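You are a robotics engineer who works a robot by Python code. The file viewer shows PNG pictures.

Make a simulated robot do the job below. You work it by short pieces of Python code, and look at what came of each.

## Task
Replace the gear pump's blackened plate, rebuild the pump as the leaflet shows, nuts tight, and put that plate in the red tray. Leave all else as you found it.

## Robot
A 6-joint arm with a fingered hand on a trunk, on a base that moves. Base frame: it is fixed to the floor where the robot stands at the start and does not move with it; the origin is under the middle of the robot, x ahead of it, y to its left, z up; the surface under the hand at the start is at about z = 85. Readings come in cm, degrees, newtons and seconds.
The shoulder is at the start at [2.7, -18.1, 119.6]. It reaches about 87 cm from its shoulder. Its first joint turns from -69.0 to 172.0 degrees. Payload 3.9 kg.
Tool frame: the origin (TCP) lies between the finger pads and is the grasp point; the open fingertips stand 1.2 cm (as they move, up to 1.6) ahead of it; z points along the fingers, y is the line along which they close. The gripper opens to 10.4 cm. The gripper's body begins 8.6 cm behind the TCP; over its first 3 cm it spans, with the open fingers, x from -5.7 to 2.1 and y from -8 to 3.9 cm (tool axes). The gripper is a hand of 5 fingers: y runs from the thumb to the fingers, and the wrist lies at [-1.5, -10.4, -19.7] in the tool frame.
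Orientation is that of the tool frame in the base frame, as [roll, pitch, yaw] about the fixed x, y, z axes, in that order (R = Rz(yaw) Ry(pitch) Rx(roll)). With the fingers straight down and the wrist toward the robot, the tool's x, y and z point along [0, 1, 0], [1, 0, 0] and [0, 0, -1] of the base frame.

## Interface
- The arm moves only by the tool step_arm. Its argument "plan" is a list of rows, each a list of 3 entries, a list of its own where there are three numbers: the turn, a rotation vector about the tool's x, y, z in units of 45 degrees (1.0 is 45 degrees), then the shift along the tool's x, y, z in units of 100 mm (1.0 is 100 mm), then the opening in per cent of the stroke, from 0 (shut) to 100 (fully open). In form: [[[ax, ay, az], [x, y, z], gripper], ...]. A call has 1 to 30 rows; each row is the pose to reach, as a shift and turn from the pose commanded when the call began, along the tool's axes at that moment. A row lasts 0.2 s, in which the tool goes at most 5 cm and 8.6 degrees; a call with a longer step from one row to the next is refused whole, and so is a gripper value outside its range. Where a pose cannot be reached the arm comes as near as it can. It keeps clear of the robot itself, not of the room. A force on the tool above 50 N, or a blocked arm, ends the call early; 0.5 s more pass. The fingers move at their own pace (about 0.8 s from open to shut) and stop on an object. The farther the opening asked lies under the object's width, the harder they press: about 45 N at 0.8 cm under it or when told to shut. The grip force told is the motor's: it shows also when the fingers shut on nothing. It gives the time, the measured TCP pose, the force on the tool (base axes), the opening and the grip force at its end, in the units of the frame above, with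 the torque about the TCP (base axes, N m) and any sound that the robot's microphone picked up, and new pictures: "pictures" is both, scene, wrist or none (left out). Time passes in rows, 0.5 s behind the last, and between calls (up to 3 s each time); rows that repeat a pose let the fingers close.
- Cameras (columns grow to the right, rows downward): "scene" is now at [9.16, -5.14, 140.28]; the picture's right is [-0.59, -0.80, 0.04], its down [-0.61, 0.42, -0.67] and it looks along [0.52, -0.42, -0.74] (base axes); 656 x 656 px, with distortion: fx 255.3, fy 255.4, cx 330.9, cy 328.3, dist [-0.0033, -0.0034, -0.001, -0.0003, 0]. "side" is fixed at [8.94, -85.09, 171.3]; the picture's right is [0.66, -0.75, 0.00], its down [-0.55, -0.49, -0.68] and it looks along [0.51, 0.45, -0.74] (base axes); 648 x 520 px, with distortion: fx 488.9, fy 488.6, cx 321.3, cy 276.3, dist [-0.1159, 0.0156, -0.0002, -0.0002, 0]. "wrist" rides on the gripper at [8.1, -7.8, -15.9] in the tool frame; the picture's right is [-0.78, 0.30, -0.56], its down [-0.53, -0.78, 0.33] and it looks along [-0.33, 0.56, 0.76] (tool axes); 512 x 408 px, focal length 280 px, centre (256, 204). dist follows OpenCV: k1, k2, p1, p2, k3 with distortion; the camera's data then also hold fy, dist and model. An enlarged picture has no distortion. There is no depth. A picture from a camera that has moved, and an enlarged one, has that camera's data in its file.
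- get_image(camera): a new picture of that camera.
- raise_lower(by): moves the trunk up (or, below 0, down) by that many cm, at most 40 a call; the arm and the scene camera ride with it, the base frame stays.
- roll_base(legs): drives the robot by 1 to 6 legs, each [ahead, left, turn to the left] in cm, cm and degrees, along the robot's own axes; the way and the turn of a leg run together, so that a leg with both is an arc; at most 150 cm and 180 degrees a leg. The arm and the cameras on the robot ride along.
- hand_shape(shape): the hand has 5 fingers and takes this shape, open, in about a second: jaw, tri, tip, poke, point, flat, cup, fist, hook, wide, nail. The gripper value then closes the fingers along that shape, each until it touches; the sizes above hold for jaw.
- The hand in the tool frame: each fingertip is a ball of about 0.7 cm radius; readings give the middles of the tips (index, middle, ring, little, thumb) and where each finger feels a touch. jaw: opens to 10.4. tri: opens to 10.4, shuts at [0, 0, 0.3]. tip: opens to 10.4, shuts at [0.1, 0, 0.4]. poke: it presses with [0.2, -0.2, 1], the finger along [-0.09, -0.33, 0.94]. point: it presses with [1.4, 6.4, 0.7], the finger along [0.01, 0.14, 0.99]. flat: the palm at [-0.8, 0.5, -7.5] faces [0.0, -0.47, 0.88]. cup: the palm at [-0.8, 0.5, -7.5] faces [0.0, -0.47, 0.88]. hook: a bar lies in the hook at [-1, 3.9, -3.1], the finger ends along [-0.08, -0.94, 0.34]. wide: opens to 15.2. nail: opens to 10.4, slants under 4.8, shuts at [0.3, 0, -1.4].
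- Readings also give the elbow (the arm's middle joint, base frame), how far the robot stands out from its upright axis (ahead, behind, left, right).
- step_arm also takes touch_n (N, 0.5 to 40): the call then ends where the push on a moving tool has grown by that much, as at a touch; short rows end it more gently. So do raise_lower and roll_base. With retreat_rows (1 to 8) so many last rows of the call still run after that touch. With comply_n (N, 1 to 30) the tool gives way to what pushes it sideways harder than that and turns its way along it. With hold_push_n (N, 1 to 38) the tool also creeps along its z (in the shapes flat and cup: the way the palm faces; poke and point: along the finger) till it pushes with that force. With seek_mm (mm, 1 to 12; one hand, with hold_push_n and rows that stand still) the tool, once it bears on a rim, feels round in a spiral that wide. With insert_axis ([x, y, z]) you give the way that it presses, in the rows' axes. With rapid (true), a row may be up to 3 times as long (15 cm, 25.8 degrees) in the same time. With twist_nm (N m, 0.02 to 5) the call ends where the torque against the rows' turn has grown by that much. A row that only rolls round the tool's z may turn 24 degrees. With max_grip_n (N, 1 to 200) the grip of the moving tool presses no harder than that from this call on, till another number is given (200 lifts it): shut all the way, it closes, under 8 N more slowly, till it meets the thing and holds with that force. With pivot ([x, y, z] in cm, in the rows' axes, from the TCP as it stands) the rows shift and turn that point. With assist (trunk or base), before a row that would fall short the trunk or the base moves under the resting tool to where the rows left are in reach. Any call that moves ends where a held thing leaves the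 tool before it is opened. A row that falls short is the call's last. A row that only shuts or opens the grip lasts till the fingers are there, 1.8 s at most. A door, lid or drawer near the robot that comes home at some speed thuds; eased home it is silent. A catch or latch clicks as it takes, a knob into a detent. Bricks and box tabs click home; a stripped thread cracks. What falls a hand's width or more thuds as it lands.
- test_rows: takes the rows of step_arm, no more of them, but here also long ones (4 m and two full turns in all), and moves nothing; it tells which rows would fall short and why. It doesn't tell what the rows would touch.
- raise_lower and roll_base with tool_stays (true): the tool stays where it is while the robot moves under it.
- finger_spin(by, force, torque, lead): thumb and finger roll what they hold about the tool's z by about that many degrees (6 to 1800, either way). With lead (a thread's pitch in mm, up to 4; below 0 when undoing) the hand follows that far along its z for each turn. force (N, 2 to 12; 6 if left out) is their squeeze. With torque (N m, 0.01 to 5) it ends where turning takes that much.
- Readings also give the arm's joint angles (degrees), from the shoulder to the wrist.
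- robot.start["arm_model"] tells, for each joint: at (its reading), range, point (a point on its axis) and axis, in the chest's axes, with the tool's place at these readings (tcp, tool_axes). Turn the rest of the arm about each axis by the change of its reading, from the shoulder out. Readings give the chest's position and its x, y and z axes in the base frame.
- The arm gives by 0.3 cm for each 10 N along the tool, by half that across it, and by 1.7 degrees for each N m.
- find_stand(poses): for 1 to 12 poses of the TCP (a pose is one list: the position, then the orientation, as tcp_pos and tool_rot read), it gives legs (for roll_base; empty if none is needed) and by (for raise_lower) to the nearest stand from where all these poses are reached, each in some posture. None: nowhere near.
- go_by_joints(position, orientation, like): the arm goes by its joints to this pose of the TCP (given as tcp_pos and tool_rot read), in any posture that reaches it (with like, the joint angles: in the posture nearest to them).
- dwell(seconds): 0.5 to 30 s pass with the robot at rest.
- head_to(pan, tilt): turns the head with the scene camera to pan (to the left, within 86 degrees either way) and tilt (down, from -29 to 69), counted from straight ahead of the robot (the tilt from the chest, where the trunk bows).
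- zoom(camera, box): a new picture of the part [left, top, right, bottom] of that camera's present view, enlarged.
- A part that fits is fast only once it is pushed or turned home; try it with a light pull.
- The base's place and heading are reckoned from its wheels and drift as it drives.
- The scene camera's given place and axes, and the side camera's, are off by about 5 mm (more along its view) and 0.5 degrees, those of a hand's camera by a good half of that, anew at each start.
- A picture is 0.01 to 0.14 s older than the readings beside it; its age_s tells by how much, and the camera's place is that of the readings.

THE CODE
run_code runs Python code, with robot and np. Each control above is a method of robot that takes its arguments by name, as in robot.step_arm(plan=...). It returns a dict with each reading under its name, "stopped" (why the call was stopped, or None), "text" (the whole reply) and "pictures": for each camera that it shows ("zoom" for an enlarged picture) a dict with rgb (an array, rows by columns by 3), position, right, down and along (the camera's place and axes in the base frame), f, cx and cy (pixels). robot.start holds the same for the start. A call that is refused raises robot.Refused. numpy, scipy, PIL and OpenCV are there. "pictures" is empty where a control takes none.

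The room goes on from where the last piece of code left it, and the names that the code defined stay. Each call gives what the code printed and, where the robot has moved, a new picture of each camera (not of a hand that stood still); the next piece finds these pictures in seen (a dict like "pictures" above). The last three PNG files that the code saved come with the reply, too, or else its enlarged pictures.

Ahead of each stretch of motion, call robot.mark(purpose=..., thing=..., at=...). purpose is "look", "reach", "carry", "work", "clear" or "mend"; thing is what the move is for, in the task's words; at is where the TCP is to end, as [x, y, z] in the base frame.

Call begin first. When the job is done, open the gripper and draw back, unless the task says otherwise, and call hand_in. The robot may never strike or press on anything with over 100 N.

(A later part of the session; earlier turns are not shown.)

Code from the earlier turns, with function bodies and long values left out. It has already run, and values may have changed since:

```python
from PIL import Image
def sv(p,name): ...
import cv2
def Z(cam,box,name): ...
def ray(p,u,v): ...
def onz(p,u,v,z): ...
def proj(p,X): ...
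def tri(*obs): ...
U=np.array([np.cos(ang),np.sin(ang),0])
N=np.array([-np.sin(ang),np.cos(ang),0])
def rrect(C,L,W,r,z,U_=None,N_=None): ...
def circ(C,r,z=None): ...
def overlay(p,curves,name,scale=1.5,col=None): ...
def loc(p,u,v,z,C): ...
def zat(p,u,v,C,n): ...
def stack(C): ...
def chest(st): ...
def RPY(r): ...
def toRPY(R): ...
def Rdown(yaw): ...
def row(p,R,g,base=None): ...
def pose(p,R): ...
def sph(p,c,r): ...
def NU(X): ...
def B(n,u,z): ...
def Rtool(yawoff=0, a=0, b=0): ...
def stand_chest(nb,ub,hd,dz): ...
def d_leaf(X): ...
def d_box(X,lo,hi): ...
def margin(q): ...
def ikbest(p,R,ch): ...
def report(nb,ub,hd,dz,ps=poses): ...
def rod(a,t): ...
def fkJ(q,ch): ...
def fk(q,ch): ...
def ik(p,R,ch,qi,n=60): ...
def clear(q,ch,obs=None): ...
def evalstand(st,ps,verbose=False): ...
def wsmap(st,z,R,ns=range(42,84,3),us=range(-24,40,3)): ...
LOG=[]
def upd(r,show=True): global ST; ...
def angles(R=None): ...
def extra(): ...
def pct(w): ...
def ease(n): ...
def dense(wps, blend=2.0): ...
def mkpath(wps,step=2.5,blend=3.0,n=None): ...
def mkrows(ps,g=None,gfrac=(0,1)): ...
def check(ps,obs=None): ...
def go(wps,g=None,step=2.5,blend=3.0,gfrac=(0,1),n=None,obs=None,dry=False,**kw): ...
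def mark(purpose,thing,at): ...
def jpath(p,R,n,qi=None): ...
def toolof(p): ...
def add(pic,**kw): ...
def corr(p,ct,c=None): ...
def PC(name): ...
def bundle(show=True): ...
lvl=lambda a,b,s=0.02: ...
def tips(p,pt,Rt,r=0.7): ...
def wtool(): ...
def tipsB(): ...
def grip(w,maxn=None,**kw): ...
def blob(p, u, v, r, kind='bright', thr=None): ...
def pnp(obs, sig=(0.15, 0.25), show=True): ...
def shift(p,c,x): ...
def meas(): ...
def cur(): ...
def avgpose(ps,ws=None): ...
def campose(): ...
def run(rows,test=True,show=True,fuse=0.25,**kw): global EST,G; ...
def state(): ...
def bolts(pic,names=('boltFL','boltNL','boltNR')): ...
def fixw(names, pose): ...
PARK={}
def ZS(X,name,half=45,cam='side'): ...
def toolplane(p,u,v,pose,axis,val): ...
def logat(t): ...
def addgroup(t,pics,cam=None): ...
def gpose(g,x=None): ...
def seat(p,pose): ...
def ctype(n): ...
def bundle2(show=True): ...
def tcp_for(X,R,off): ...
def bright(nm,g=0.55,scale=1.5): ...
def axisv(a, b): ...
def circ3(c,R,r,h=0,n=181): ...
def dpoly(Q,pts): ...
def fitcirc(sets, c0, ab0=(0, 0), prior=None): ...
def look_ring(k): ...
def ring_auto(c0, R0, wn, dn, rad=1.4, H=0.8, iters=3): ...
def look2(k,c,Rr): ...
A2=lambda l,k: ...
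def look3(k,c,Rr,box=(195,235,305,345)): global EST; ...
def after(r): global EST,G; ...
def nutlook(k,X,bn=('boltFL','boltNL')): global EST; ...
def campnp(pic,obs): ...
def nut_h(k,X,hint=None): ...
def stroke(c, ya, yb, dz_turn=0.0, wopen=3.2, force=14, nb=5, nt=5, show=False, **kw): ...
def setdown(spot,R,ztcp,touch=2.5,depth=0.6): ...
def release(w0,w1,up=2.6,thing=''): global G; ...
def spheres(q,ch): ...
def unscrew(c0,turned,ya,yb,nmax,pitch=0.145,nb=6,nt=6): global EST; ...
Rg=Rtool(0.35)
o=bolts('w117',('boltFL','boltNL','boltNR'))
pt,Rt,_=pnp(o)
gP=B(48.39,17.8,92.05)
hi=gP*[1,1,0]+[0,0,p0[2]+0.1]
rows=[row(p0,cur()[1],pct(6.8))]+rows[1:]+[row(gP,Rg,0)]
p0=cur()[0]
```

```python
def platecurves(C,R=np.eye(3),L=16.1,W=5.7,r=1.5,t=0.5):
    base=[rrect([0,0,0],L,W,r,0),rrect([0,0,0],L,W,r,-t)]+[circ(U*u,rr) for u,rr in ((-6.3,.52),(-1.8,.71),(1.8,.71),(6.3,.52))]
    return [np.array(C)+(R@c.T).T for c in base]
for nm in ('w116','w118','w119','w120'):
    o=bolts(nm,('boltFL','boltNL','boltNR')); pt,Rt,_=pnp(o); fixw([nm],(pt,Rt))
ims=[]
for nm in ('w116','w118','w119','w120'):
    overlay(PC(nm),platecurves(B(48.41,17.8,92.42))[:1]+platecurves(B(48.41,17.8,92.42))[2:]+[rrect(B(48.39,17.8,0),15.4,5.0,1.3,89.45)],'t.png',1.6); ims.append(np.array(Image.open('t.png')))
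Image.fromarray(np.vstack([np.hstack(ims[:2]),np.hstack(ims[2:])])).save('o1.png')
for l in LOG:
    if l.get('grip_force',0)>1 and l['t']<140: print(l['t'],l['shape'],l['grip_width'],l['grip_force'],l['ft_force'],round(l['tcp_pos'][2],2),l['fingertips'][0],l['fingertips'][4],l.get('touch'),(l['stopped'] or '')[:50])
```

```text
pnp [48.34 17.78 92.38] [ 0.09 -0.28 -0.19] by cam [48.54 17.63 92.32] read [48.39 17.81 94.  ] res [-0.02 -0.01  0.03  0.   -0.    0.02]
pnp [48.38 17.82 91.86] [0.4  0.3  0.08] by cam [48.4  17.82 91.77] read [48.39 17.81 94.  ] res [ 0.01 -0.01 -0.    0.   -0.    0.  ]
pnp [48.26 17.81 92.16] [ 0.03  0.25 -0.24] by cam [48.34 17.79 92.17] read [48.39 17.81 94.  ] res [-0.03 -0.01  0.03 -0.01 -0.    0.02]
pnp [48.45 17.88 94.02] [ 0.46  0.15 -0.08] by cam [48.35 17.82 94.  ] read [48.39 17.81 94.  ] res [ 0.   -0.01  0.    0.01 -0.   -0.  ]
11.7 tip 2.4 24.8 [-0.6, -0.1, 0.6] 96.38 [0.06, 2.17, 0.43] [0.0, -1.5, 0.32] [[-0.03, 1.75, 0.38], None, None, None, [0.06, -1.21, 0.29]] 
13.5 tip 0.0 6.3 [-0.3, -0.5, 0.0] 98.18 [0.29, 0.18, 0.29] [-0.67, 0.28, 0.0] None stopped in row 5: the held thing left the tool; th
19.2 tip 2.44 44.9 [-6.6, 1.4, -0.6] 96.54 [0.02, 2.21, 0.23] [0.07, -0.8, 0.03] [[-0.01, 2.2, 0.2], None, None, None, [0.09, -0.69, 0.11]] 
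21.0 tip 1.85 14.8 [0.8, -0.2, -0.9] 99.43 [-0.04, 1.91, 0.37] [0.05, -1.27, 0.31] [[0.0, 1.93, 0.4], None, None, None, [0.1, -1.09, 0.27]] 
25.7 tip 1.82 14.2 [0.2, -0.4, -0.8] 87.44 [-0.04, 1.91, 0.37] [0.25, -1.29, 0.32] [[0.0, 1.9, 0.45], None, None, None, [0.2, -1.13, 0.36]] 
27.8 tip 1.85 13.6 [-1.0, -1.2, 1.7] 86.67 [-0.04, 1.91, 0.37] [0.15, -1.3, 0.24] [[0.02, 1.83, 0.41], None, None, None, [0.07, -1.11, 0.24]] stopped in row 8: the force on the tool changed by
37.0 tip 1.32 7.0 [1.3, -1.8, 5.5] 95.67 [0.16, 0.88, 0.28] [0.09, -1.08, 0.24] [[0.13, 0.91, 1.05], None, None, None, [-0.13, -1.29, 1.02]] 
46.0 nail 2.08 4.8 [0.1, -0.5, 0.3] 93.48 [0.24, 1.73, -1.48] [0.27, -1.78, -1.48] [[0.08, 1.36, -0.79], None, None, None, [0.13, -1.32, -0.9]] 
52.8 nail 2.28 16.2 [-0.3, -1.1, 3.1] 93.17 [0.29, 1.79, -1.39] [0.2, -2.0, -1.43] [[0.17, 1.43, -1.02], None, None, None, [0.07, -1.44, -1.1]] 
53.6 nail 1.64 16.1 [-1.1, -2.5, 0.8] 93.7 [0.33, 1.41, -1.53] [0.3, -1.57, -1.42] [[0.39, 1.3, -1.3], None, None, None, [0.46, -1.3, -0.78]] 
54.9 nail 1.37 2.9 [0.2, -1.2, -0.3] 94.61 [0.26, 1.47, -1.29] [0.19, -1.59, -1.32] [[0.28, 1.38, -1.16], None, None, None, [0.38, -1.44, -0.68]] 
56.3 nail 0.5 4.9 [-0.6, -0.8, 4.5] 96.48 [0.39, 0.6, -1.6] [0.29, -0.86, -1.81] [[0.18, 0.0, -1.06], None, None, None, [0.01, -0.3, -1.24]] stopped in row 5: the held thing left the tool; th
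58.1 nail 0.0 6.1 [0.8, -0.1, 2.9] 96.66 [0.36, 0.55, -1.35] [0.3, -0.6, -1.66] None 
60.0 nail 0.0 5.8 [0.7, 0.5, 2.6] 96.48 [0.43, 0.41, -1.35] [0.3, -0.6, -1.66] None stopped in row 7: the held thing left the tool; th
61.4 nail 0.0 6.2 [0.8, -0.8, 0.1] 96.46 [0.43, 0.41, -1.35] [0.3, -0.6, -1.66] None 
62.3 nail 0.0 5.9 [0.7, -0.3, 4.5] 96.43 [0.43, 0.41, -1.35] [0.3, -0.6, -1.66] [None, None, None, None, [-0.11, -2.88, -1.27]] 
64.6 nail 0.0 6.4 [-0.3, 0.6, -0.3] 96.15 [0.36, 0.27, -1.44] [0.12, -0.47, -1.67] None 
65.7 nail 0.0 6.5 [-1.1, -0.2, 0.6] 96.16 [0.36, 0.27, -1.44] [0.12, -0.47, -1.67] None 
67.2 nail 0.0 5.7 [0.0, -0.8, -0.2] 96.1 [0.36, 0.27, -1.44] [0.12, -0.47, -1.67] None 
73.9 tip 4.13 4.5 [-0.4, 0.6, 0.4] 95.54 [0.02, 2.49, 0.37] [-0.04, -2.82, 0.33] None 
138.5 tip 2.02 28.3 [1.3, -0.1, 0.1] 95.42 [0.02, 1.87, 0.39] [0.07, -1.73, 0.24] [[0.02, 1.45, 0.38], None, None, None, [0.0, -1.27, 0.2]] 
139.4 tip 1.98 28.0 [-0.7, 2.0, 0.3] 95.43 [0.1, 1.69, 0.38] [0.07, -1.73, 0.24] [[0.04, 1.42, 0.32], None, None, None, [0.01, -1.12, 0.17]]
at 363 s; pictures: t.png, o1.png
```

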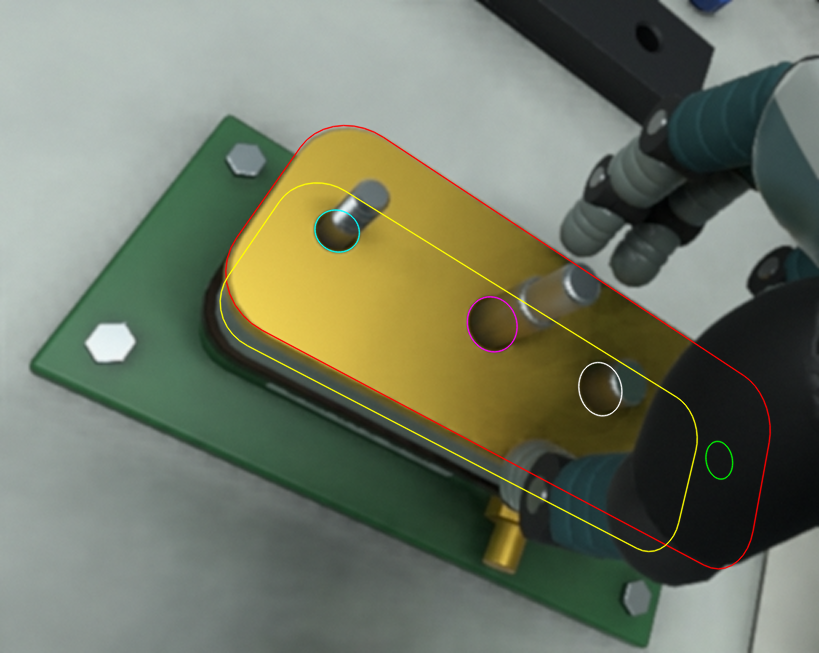

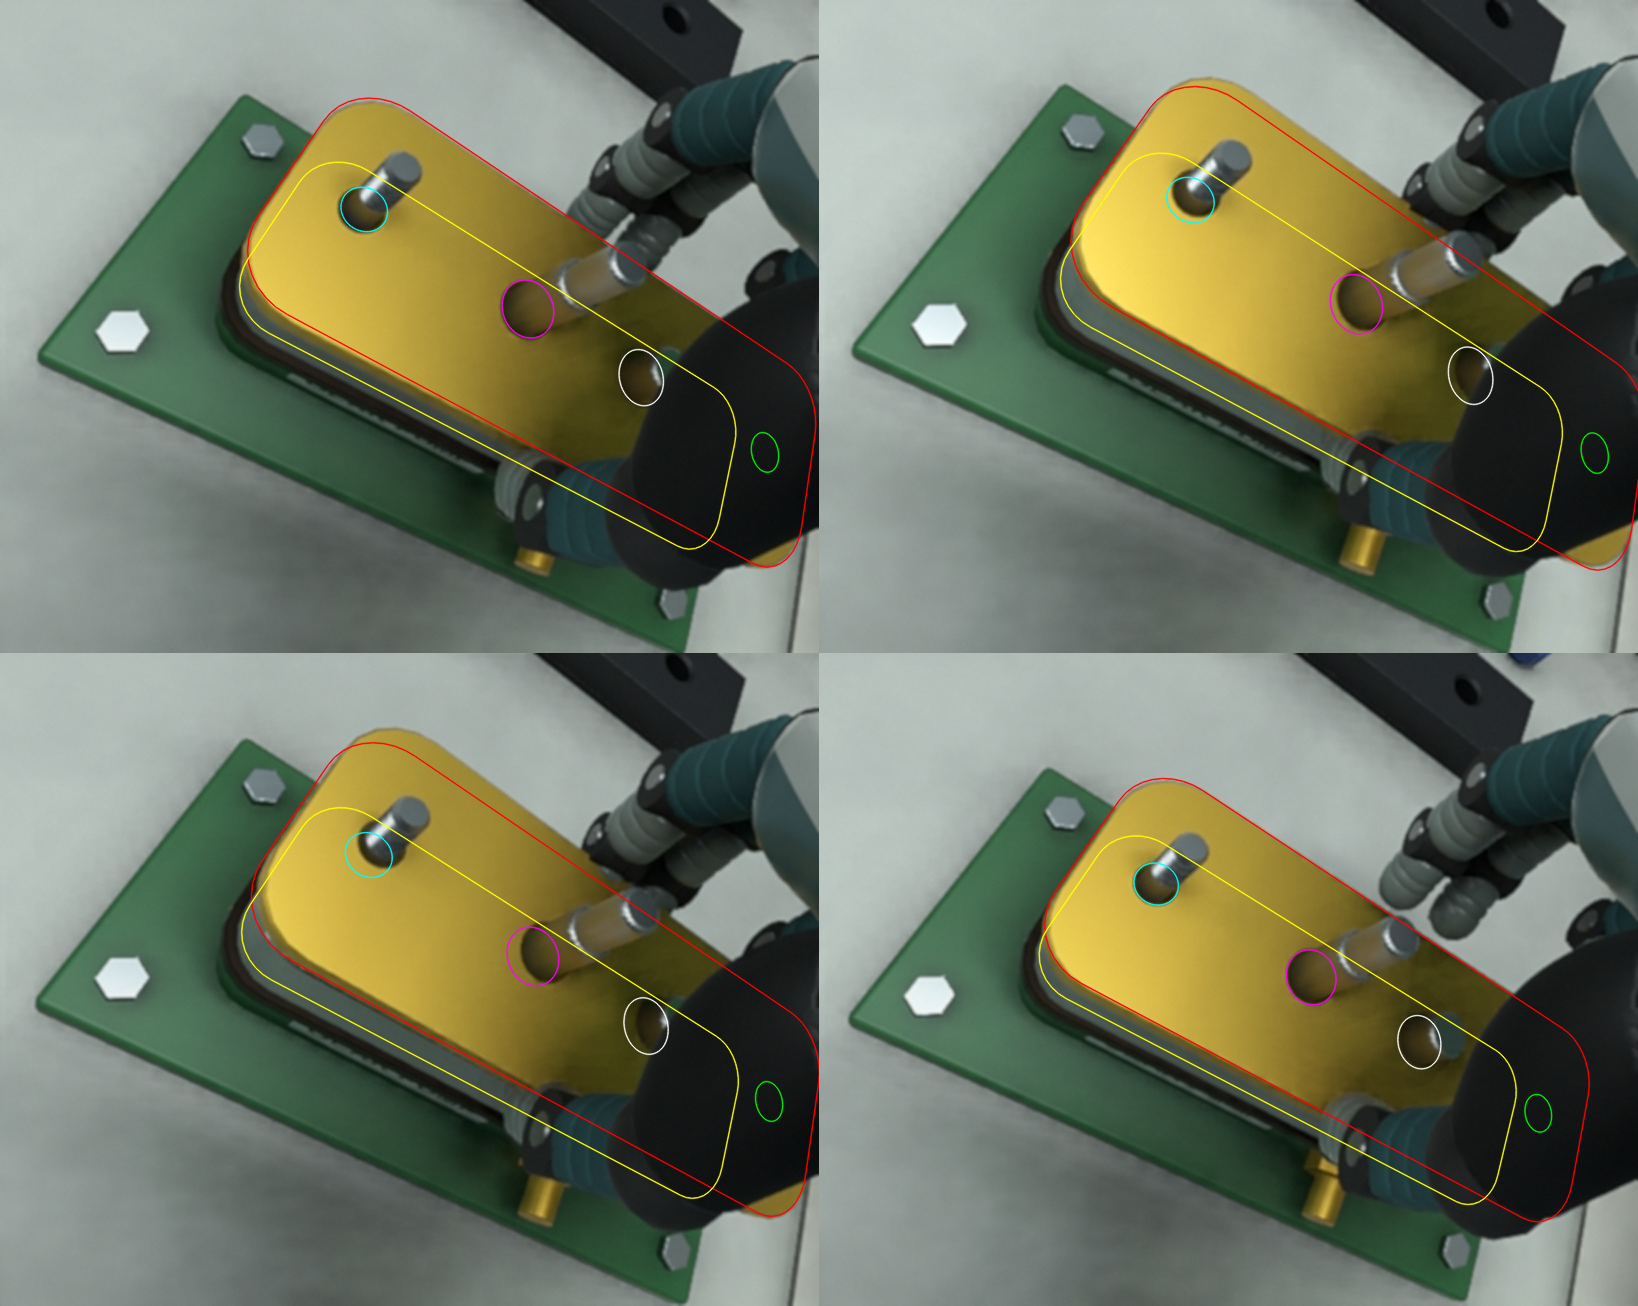

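```python
EST=(B(48.43,17.86,94.02),Rtool(0.42,0.1,-0.05))
gP=B(48.41,17.8,92.32); mark('mend','upper plate',gP); p0=cur()[0]
rows=[row(p0,Rg,pct(6.5))]+[row(p0+(gP-p0)*t,Rg,pct(6.5)) for t in (0.2,0.6,0.9,1)]
r=run(rows); Z('wrist',[40,130,340,370],'w121')
o=bolts('w121',('boltFL','boltNL','boltNR')); pt,Rt,_=pnp(o); EST=(pt,avgpose([(pt,Rt),cur()])[1])
rows=([row(gP,Rg,pct(6.5))] if np.linalg.norm(pt-gP)>0.1 else [])+[row(gP,Rg,0)]
r=run(rows,max_grip_n=19); extra(); print(tipsB())
Z('wrist',[40,130,340,370],'w122'); o=bolts('w122',('boltFL','boltNL','boltNR')); pt,Rt,_=pnp(o); ZS(B(48.4,17.8,93.5),'d122',35)
```

```text
t 363.9 stop: None | F(NUz) [ 0.36 -0.2  -0.7 ] T [ 0.02 -0.01  0.  ] w 6.37 gf 0.2 q [1.0, 11.4, 0.0, 122.3, 0.4, -87.2, 17.9]
   meas avg [48.3  17.77 92.33] [ 0.47  0.25 -0.02] EST [48.38 17.79 92.32] [ 0.38  0.06 -0.01]
pnp [48.16 17.78 92.4 ] [-0.15  0.16 -0.13] by cam [48.28 17.86 92.29] read [48.38 17.79 92.32] res [-0.05 -0.02  0.05 -0.01 -0.01  0.03]
t 365.4 stop: None | F(NUz) [-0.63  0.37  0.6 ] T [-0.   -0.04 -0.03] w 4.82 gf 19.2 q [1.2, 12.1, 0.0, 121.9, 1.3, -86.7, 18.6]
   meas avg [48.49 17.83 92.32] [ 0.35 -0.21  0.1 ] EST [48.43 17.81 92.32] [ 0.35 -0.05  0.02]
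shape: tri | fingertips: [[0.89, 3.08, 0.42], [-0.86, 3.13, 0.41], [-2.43, -0.75, -6.04], [-3.59, -0.74, -6.65], [0.0, -3.44, 0.25]] | touch: [[0.87, 2.78, 0.39], [-0.77, 2.83, 0.35], -, -, [0.03, -2.95, 0.24]] | joints allow a turn about the tool's z of: [90.0, -110.0]
[[51.5  16.9  91.9 ]
 [51.57 18.65 91.91]
 [47.69 20.25 98.36]
 [47.71 21.41 98.97]
 [44.99 17.83 92.07]]
pnp [48.43 17.84 92.4 ] [-0.31 -0.32  0.01] by cam [48.44 17.84 92.34] read [48.43 17.81 92.32] res [-0.06 -0.02  0.06 -0.02 -0.01  0.04]
at 365 s; pictures: scene, wrist, side, w121.png, w122.png, d122.png
```

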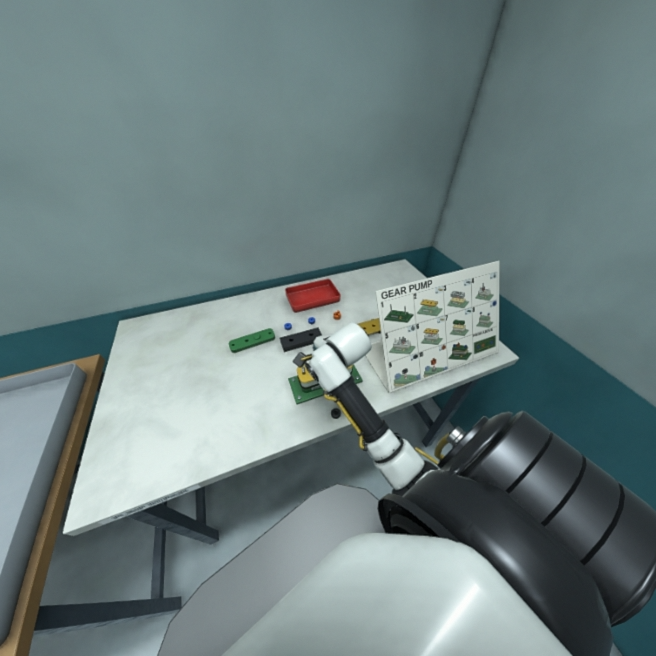

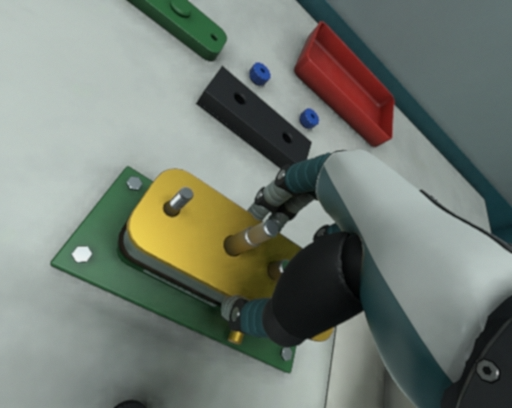

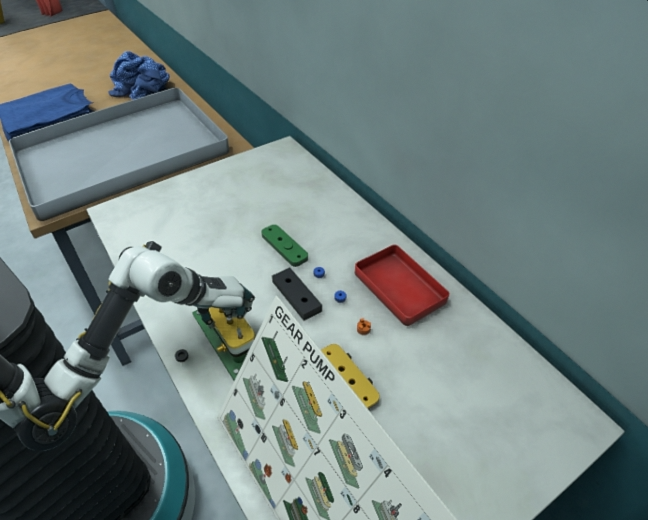

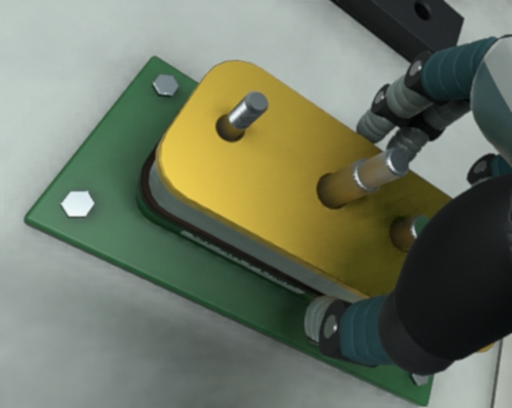

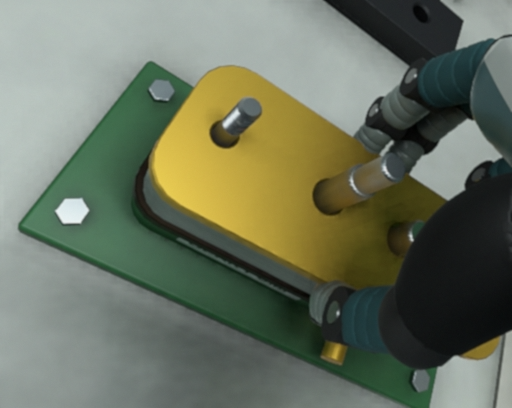

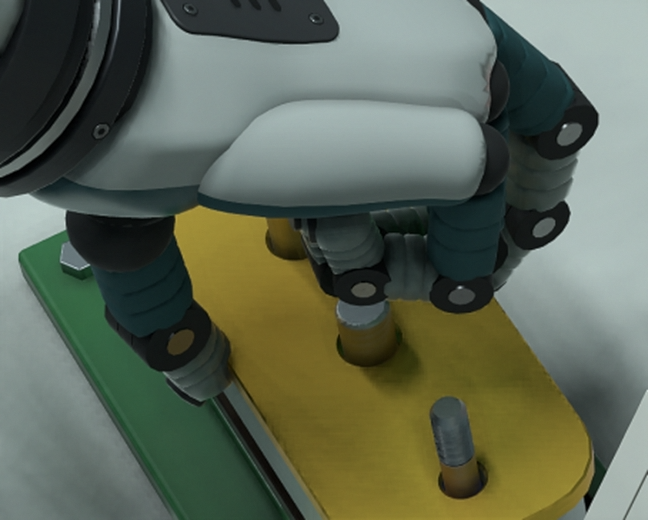

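```python
mark('carry','upper plate',B(74.45,17.5,87.3))
p0=cur()[0]
r=run([row(p0+[0,0,z],Rg,0) for z in (0.15,0.45,0.8,1.0)]); extra()
Z('wrist',[40,130,340,370],'w123'); ZS(B(48.4,17.8,93.5),'d123',35)
```

```text
t 366.6 stop: None | F(NUz) [-0.28  0.9  -4.7 ] T [-0.01 -0.02 -0.01] w 4.37 gf 19.3 q [2.0, 12.2, 0.0, 122.8, 1.5, -88.3, 18.5]
   meas avg [48.51 17.74 93.02] [ 0.35 -0.16  0.09] EST [48.43 17.81 93.32] [ 0.35 -0.   -0.  ]
shape: tri | fingertips: [[0.98, 2.92, 0.33], [-0.89, 2.85, 0.41], [-2.52, -0.5, -6.61], [-3.6, -0.49, -7.08], [-0.01, -3.24, 0.3]] | touch: [[0.85, 2.78, 0.32], [-0.95, 2.62, 0.41], -, -, [0.05, -2.98, 0.32]] | joints allow a turn about the tool's z of: [80.0, -110.0]
at 367 s; pictures: scene, wrist, side, w123.png, d123.png
```

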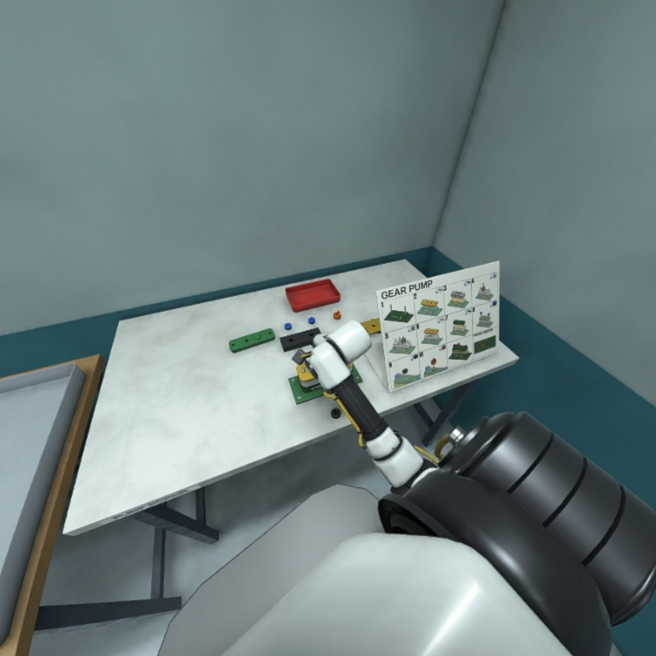

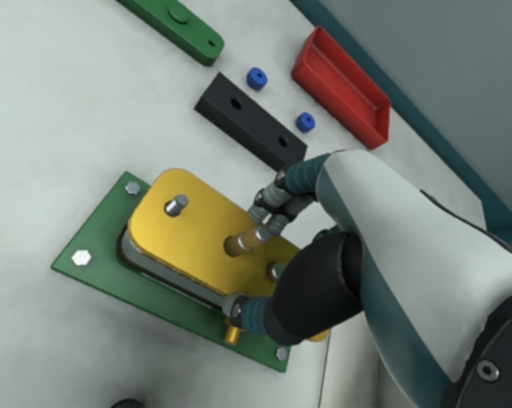

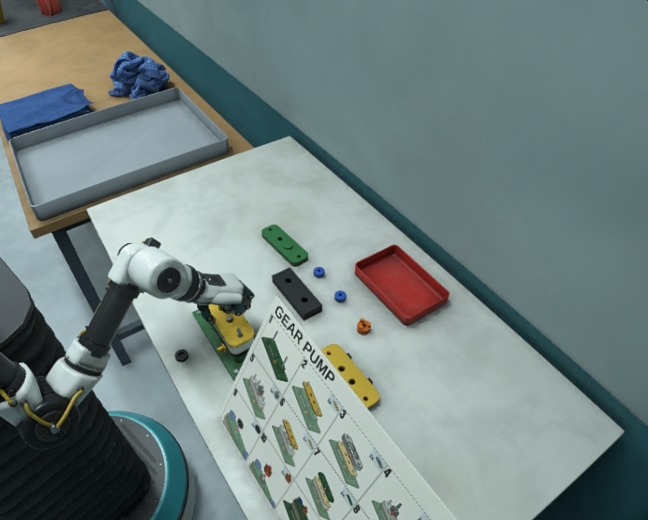

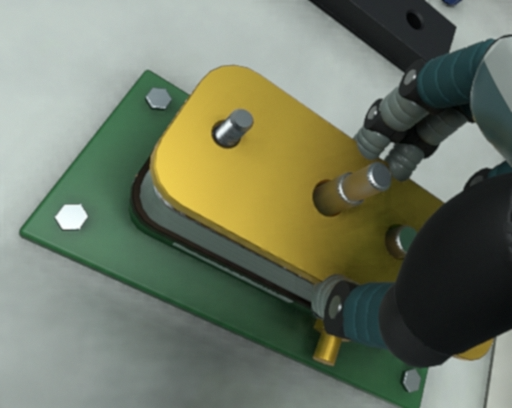

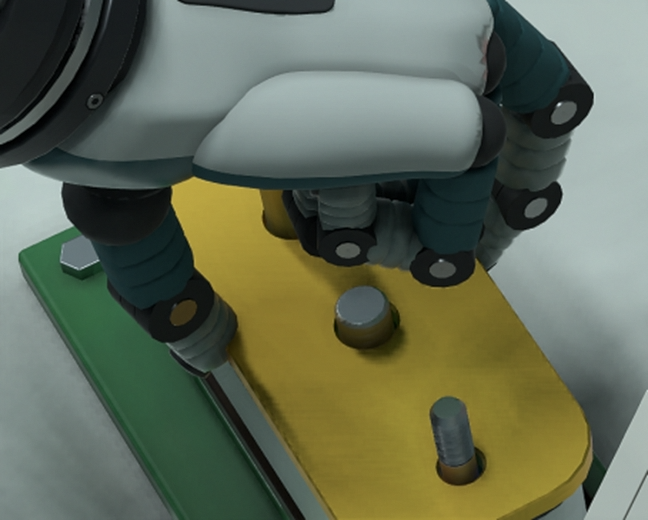

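```python
r=go([(B(48.43,17.81,98.7),Rg)],n=10,touch_n=6,max_grip_n=17.5); extra()
Z('wrist',[40,130,340,370],'w124'); ZS(B(48.4,17.8,95),'d124',45)
```

```text
check: margin 15.6 max dq 1.6 {'leaf': (10.1, 'palm'), 'pump': (1.6, 'palm'), 'table': (12.3, 'palm'), 'col': (2.4, 'upper')} q end [  8.  14.   0. 128.   4. -99.  19.]
t 369.5 stop: None | F(NUz) [-0.9   0.13 -4.7 ] T [ 0.    0.01 -0.02] w 4.28 gf 17.9 q [7.7, 14.2, 0.0, 128.2, 3.9, -99.3, 19.1]
   meas avg [48.63 17.76 98.57] [ 0.35 -0.21  0.08] EST [48.43 17.81 98.7 ] [ 0.35 -0.   -0.  ]
shape: tri | fingertips: [[0.98, 2.92, 0.33], [-0.89, 2.85, 0.41], [-2.52, -0.5, -6.61], [-3.6, -0.49, -7.08], [-0.01, -3.24, 0.3]] | touch: [[0.94, 2.76, 0.44], [-0.88, 2.67, 0.39], -, -, [-0.03, -3.12, 0.31]] | joints allow a turn about the tool's z of: [70.0, -110.0]
at 370 s; pictures: scene, wrist, side, w124.png, d124.png
```

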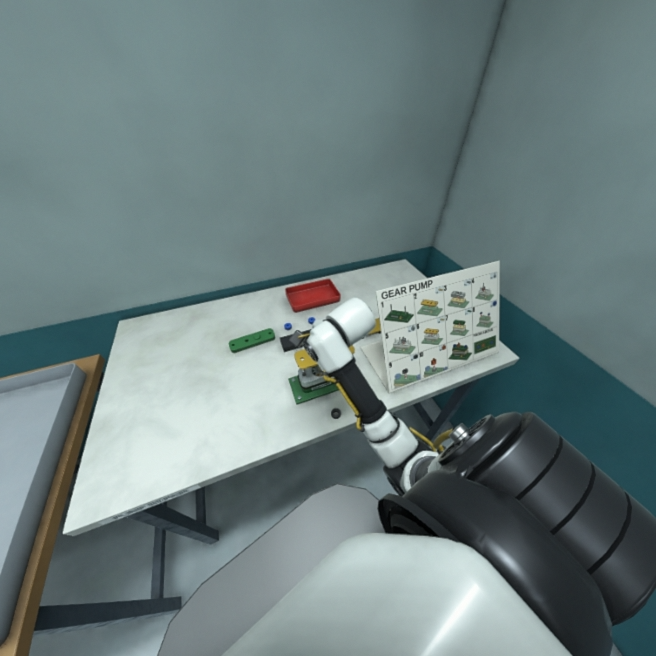

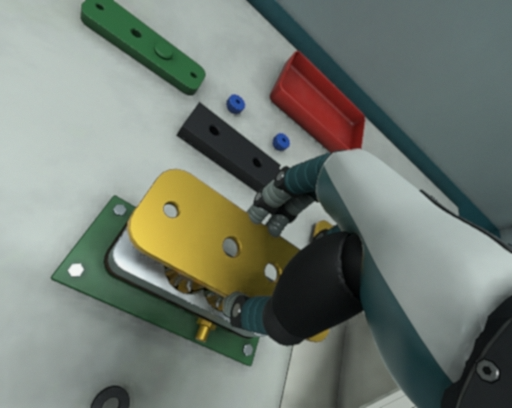

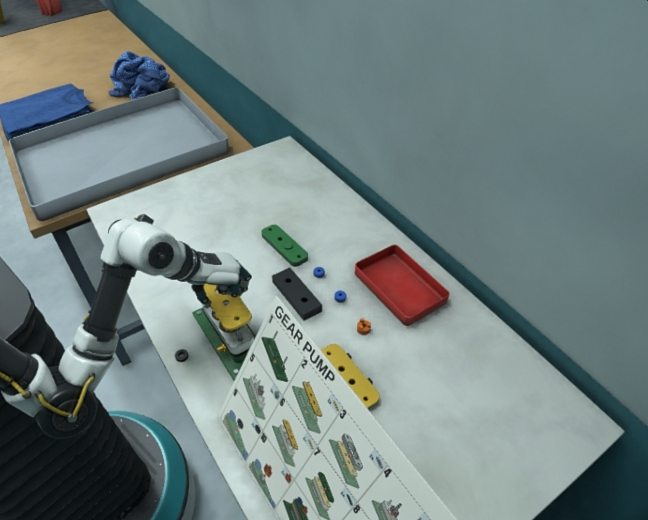

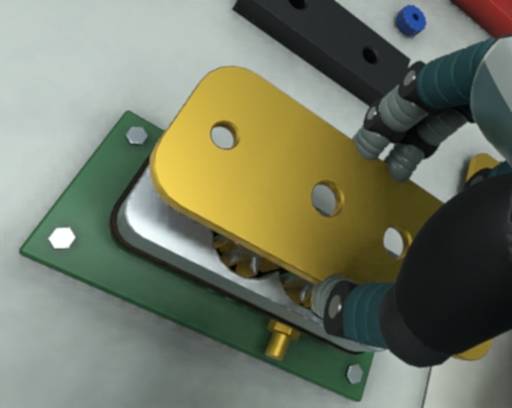

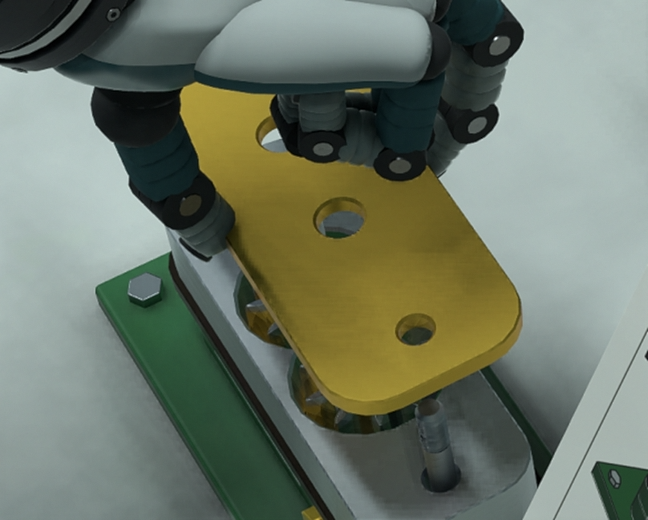

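```python
spot=B(74.55,17.5,87.2); Rp=Rtool(0.3); p0,R0=cur()
wps=[(p0+[0,0,0.3],R0),(B(58,17.8,98.6),Rp),(B(74.55,17.5,92),Rp),(spot+[0,0,1.0],Rp)]
r=go(wps,blend=3.0,step=1.9); extra()
Z('wrist',[40,130,340,370],'w125'); ZS(spot,'d125',40)
```

```text
check: margin 15.1 max dq 6.8 {'leaf': (10.1, 'palm'), 'pump': (5.5, 'fore'), 'table': (7.0, 'palm'), 'col': (3.1, 'upper')} q end [ 51.  10.   0.  38.   1. -52.   8.]
t 375.5 stop: None | F(NUz) [-0.37 -0.21 -4.5 ] T [-0.01  0.03 -0.02] w 4.24 gf 17.5 q [49.7, 10.2, 0.0, 40.2, 1.8, -52.8, 8.3]
   meas avg [74.72 17.39 88.09] [ 0.44 -0.16  0.05] EST [74.55 17.5  88.2 ] [ 0.3 -0.  -0. ]
shape: tri | fingertips: [[0.79, 2.85, 0.41], [-0.8, 2.89, 0.39], [-2.52, -0.5, -6.61], [-3.6, -0.49, -7.08], [-0.01, -3.24, 0.3]] | touch: [[0.84, 2.79, 0.38], [-0.84, 2.83, 0.44], -, -, [-0.02, -3.03, 0.3]] | joints allow a turn about the tool's z of: [40.0, -20.0]
at 375 s; pictures: scene, wrist, side, w125.png, d125.png
```

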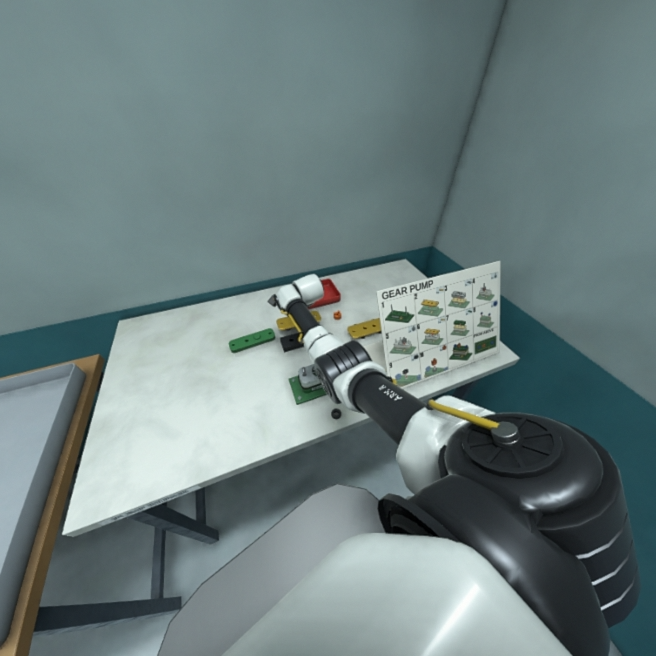

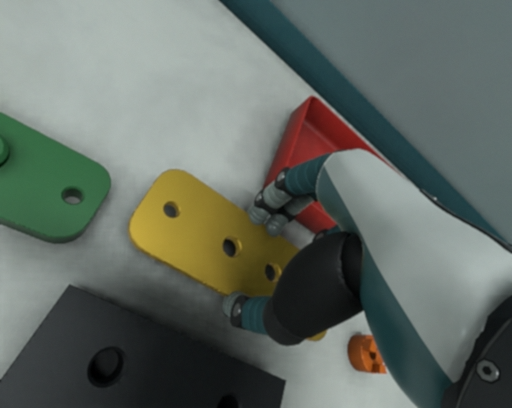

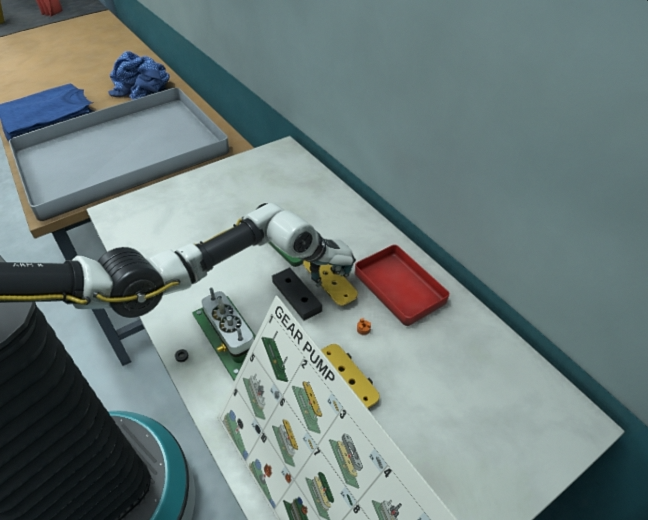

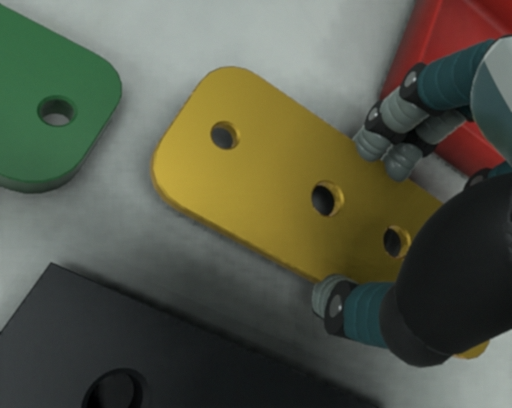

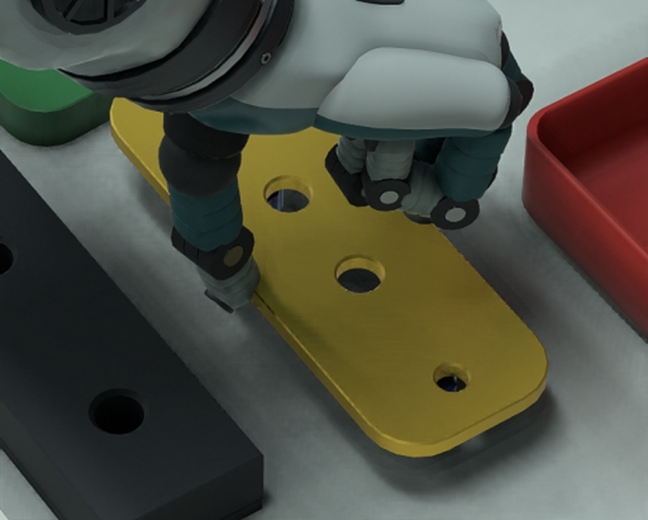

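```python
setdown(B(74.42,17.6,0),Rp,87.25,touch=3.8,depth=0.6)
PARK['plateU']=cur(); print(NU(cur()[0]))
Z('wrist',[40,130,340,370],'w126')
release(5.4,6.7,up=2.6,thing='upper plate')
Z('wrist',[40,130,340,370],'w127'); ZS(B(48.4,17.8,92.5),'d127',32); ZS(B(48.4,17.8,92.5),'s127',32,'scene')
```

```text
check: margin 33.2 max dq 1.3 {'leaf': (14.8, 'wrist'), 'pump': (4.4, 'fore'), 'table': (5.4, 'palm'), 'col': (10.2, 'upper')} q end [ 50.  10.   0.  35.   1. -49.   8.]
t 377.4 stop: stopped in row 7: the force on the tool changed by as much as was asked; the commanded pose now lies on the row's line, as far along as the tool got | F(NUz) [ 0.31 -0.39 -2.8 ] T [0. 0. 0.] w 4.27 gf 18.1 q [50.1, 10.2, 0.0, 38.0, 1.8, -51.1, 8.2]
   meas avg [74.85 17.38 87.42] [ 0.37 -0.15  0.07] EST [74.85 17.38 87.42] [ 0.37 -0.15  0.07]
shape: tri | fingertips: [[0.79, 2.85, 0.41], [-0.8, 2.89, 0.39], [-2.52, -0.5, -6.61], [-3.6, -0.49, -7.08], [-0.01, -3.24, 0.3]] | touch: [[0.82, 2.73, 0.41], [-0.78, 2.83, 0.36], -, -, [-0.01, -2.95, 0.3]] | joints allow a turn about the tool's z of: [30.0, -20.0] | stopped in row 7: the force on the tool changed by as much as was asked; the commanded pose now lies on the row's line, as far along as the tool got
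[74.85 17.38 87.42]
t 379.7 stop: None | F(NUz) [ 0.12 -0.34  0.5 ] T [ 0.01  0.02 -0.02] w 6.69 gf 0.1 q [49.0, 10.5, 0.0, 45.1, 2.1, -56.9, 8.3]
   meas avg [74.59 17.33 90.04] [ 0.38 -0.2   0.11] EST [74.78 17.37 90.02] [ 0.38 -0.16  0.08]
at 380 s; pictures: scene, wrist, side, w127.png, d127.png, s127.png
```

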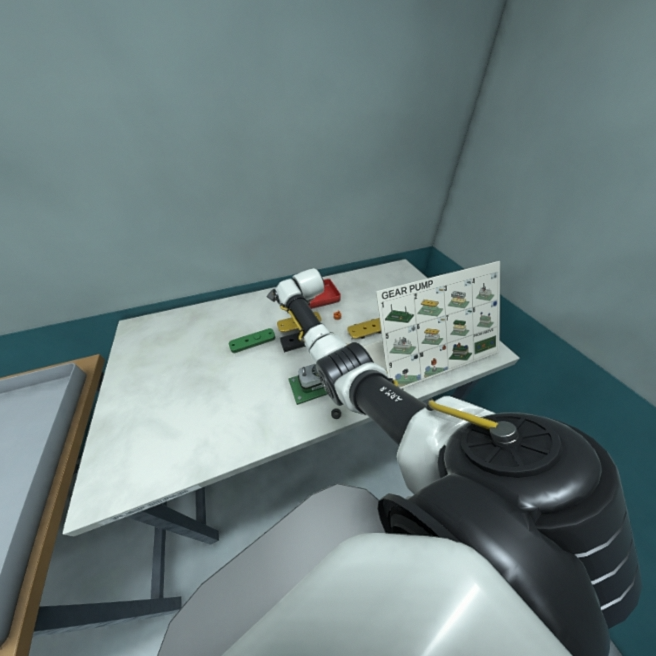

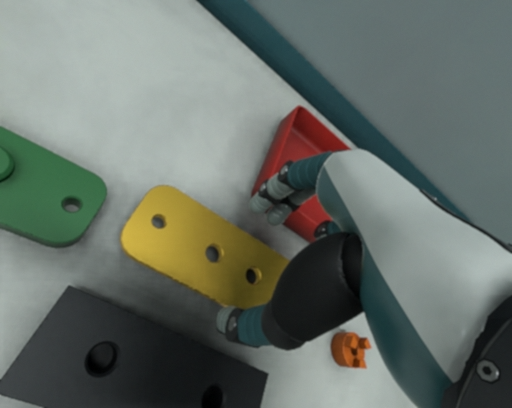

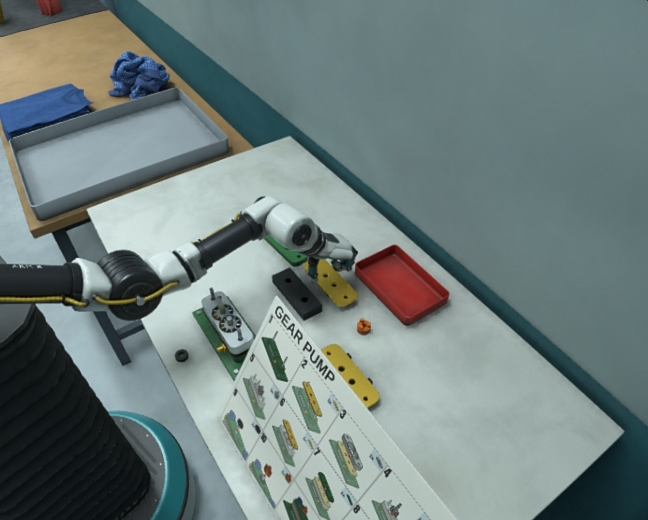

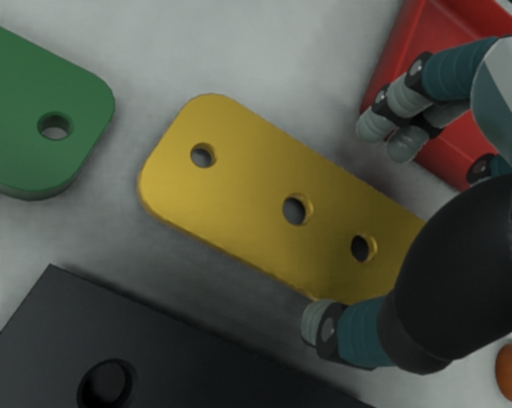

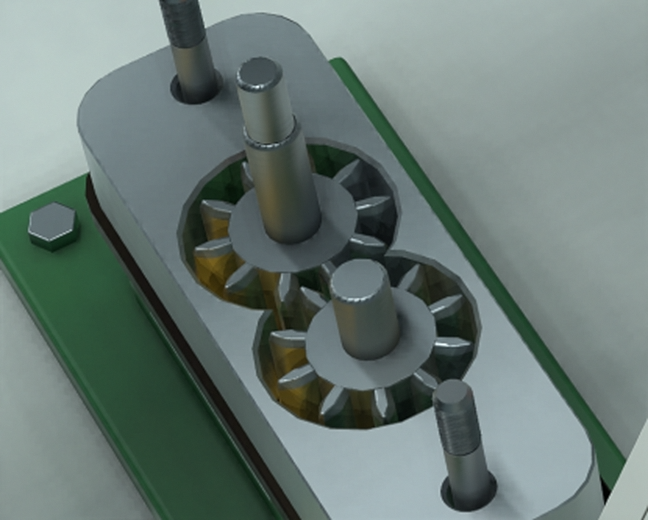

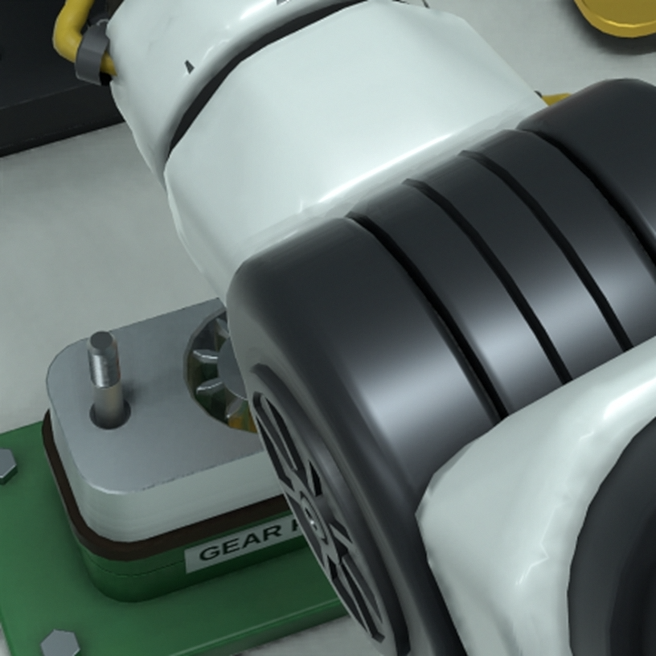

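```python
def rectify(p,C,z,hu,hn,s=60):
    uu,nn=np.meshgrid(np.arange(-hu,hu,1/s),np.arange(hn,-hn,-1/s))
    X=np.array([C[0],C[1],z])+uu[...,None]*U+nn[...,None]*N
    q=proj(p,X.reshape(-1,3)).reshape(*uu.shape,2).astype(np.float32)
    return cv2.remap(p['rgb'],q[...,0],q[...,1],cv2.INTER_CUBIC)
def grid(im,hu,hn,s=60):
    im=im.copy()
    for k in range(-int(hu),int(hu)+1):
        for j in range(-int(hn),int(hn)+1): cv2.drawMarker(im,(int((k+hu)*s),int((hn-j)*s)),(255,0,0) if (k or j) else (0,255,0),cv2.MARKER_CROSS,7,1)
    return im
ZS(B(48.4,17.8,92.5),'d128',42)
C=B(48.4,17.8,0)
Image.fromarray(np.vstack([grid(rectify(PC('d128'),C,91.92,8.5,3.5),8.5,3.5),grid(rectify(PC('d127'),C,91.92,8.5,3.5),8.5,3.5)])).save('o1.png')
overlay(PC('w127'),platecurves(B(74.5,17.4,87.3)),'o2.png',1.6)
```

```text
at 380 s; pictures: d128.png, o1.png, o2.png
```

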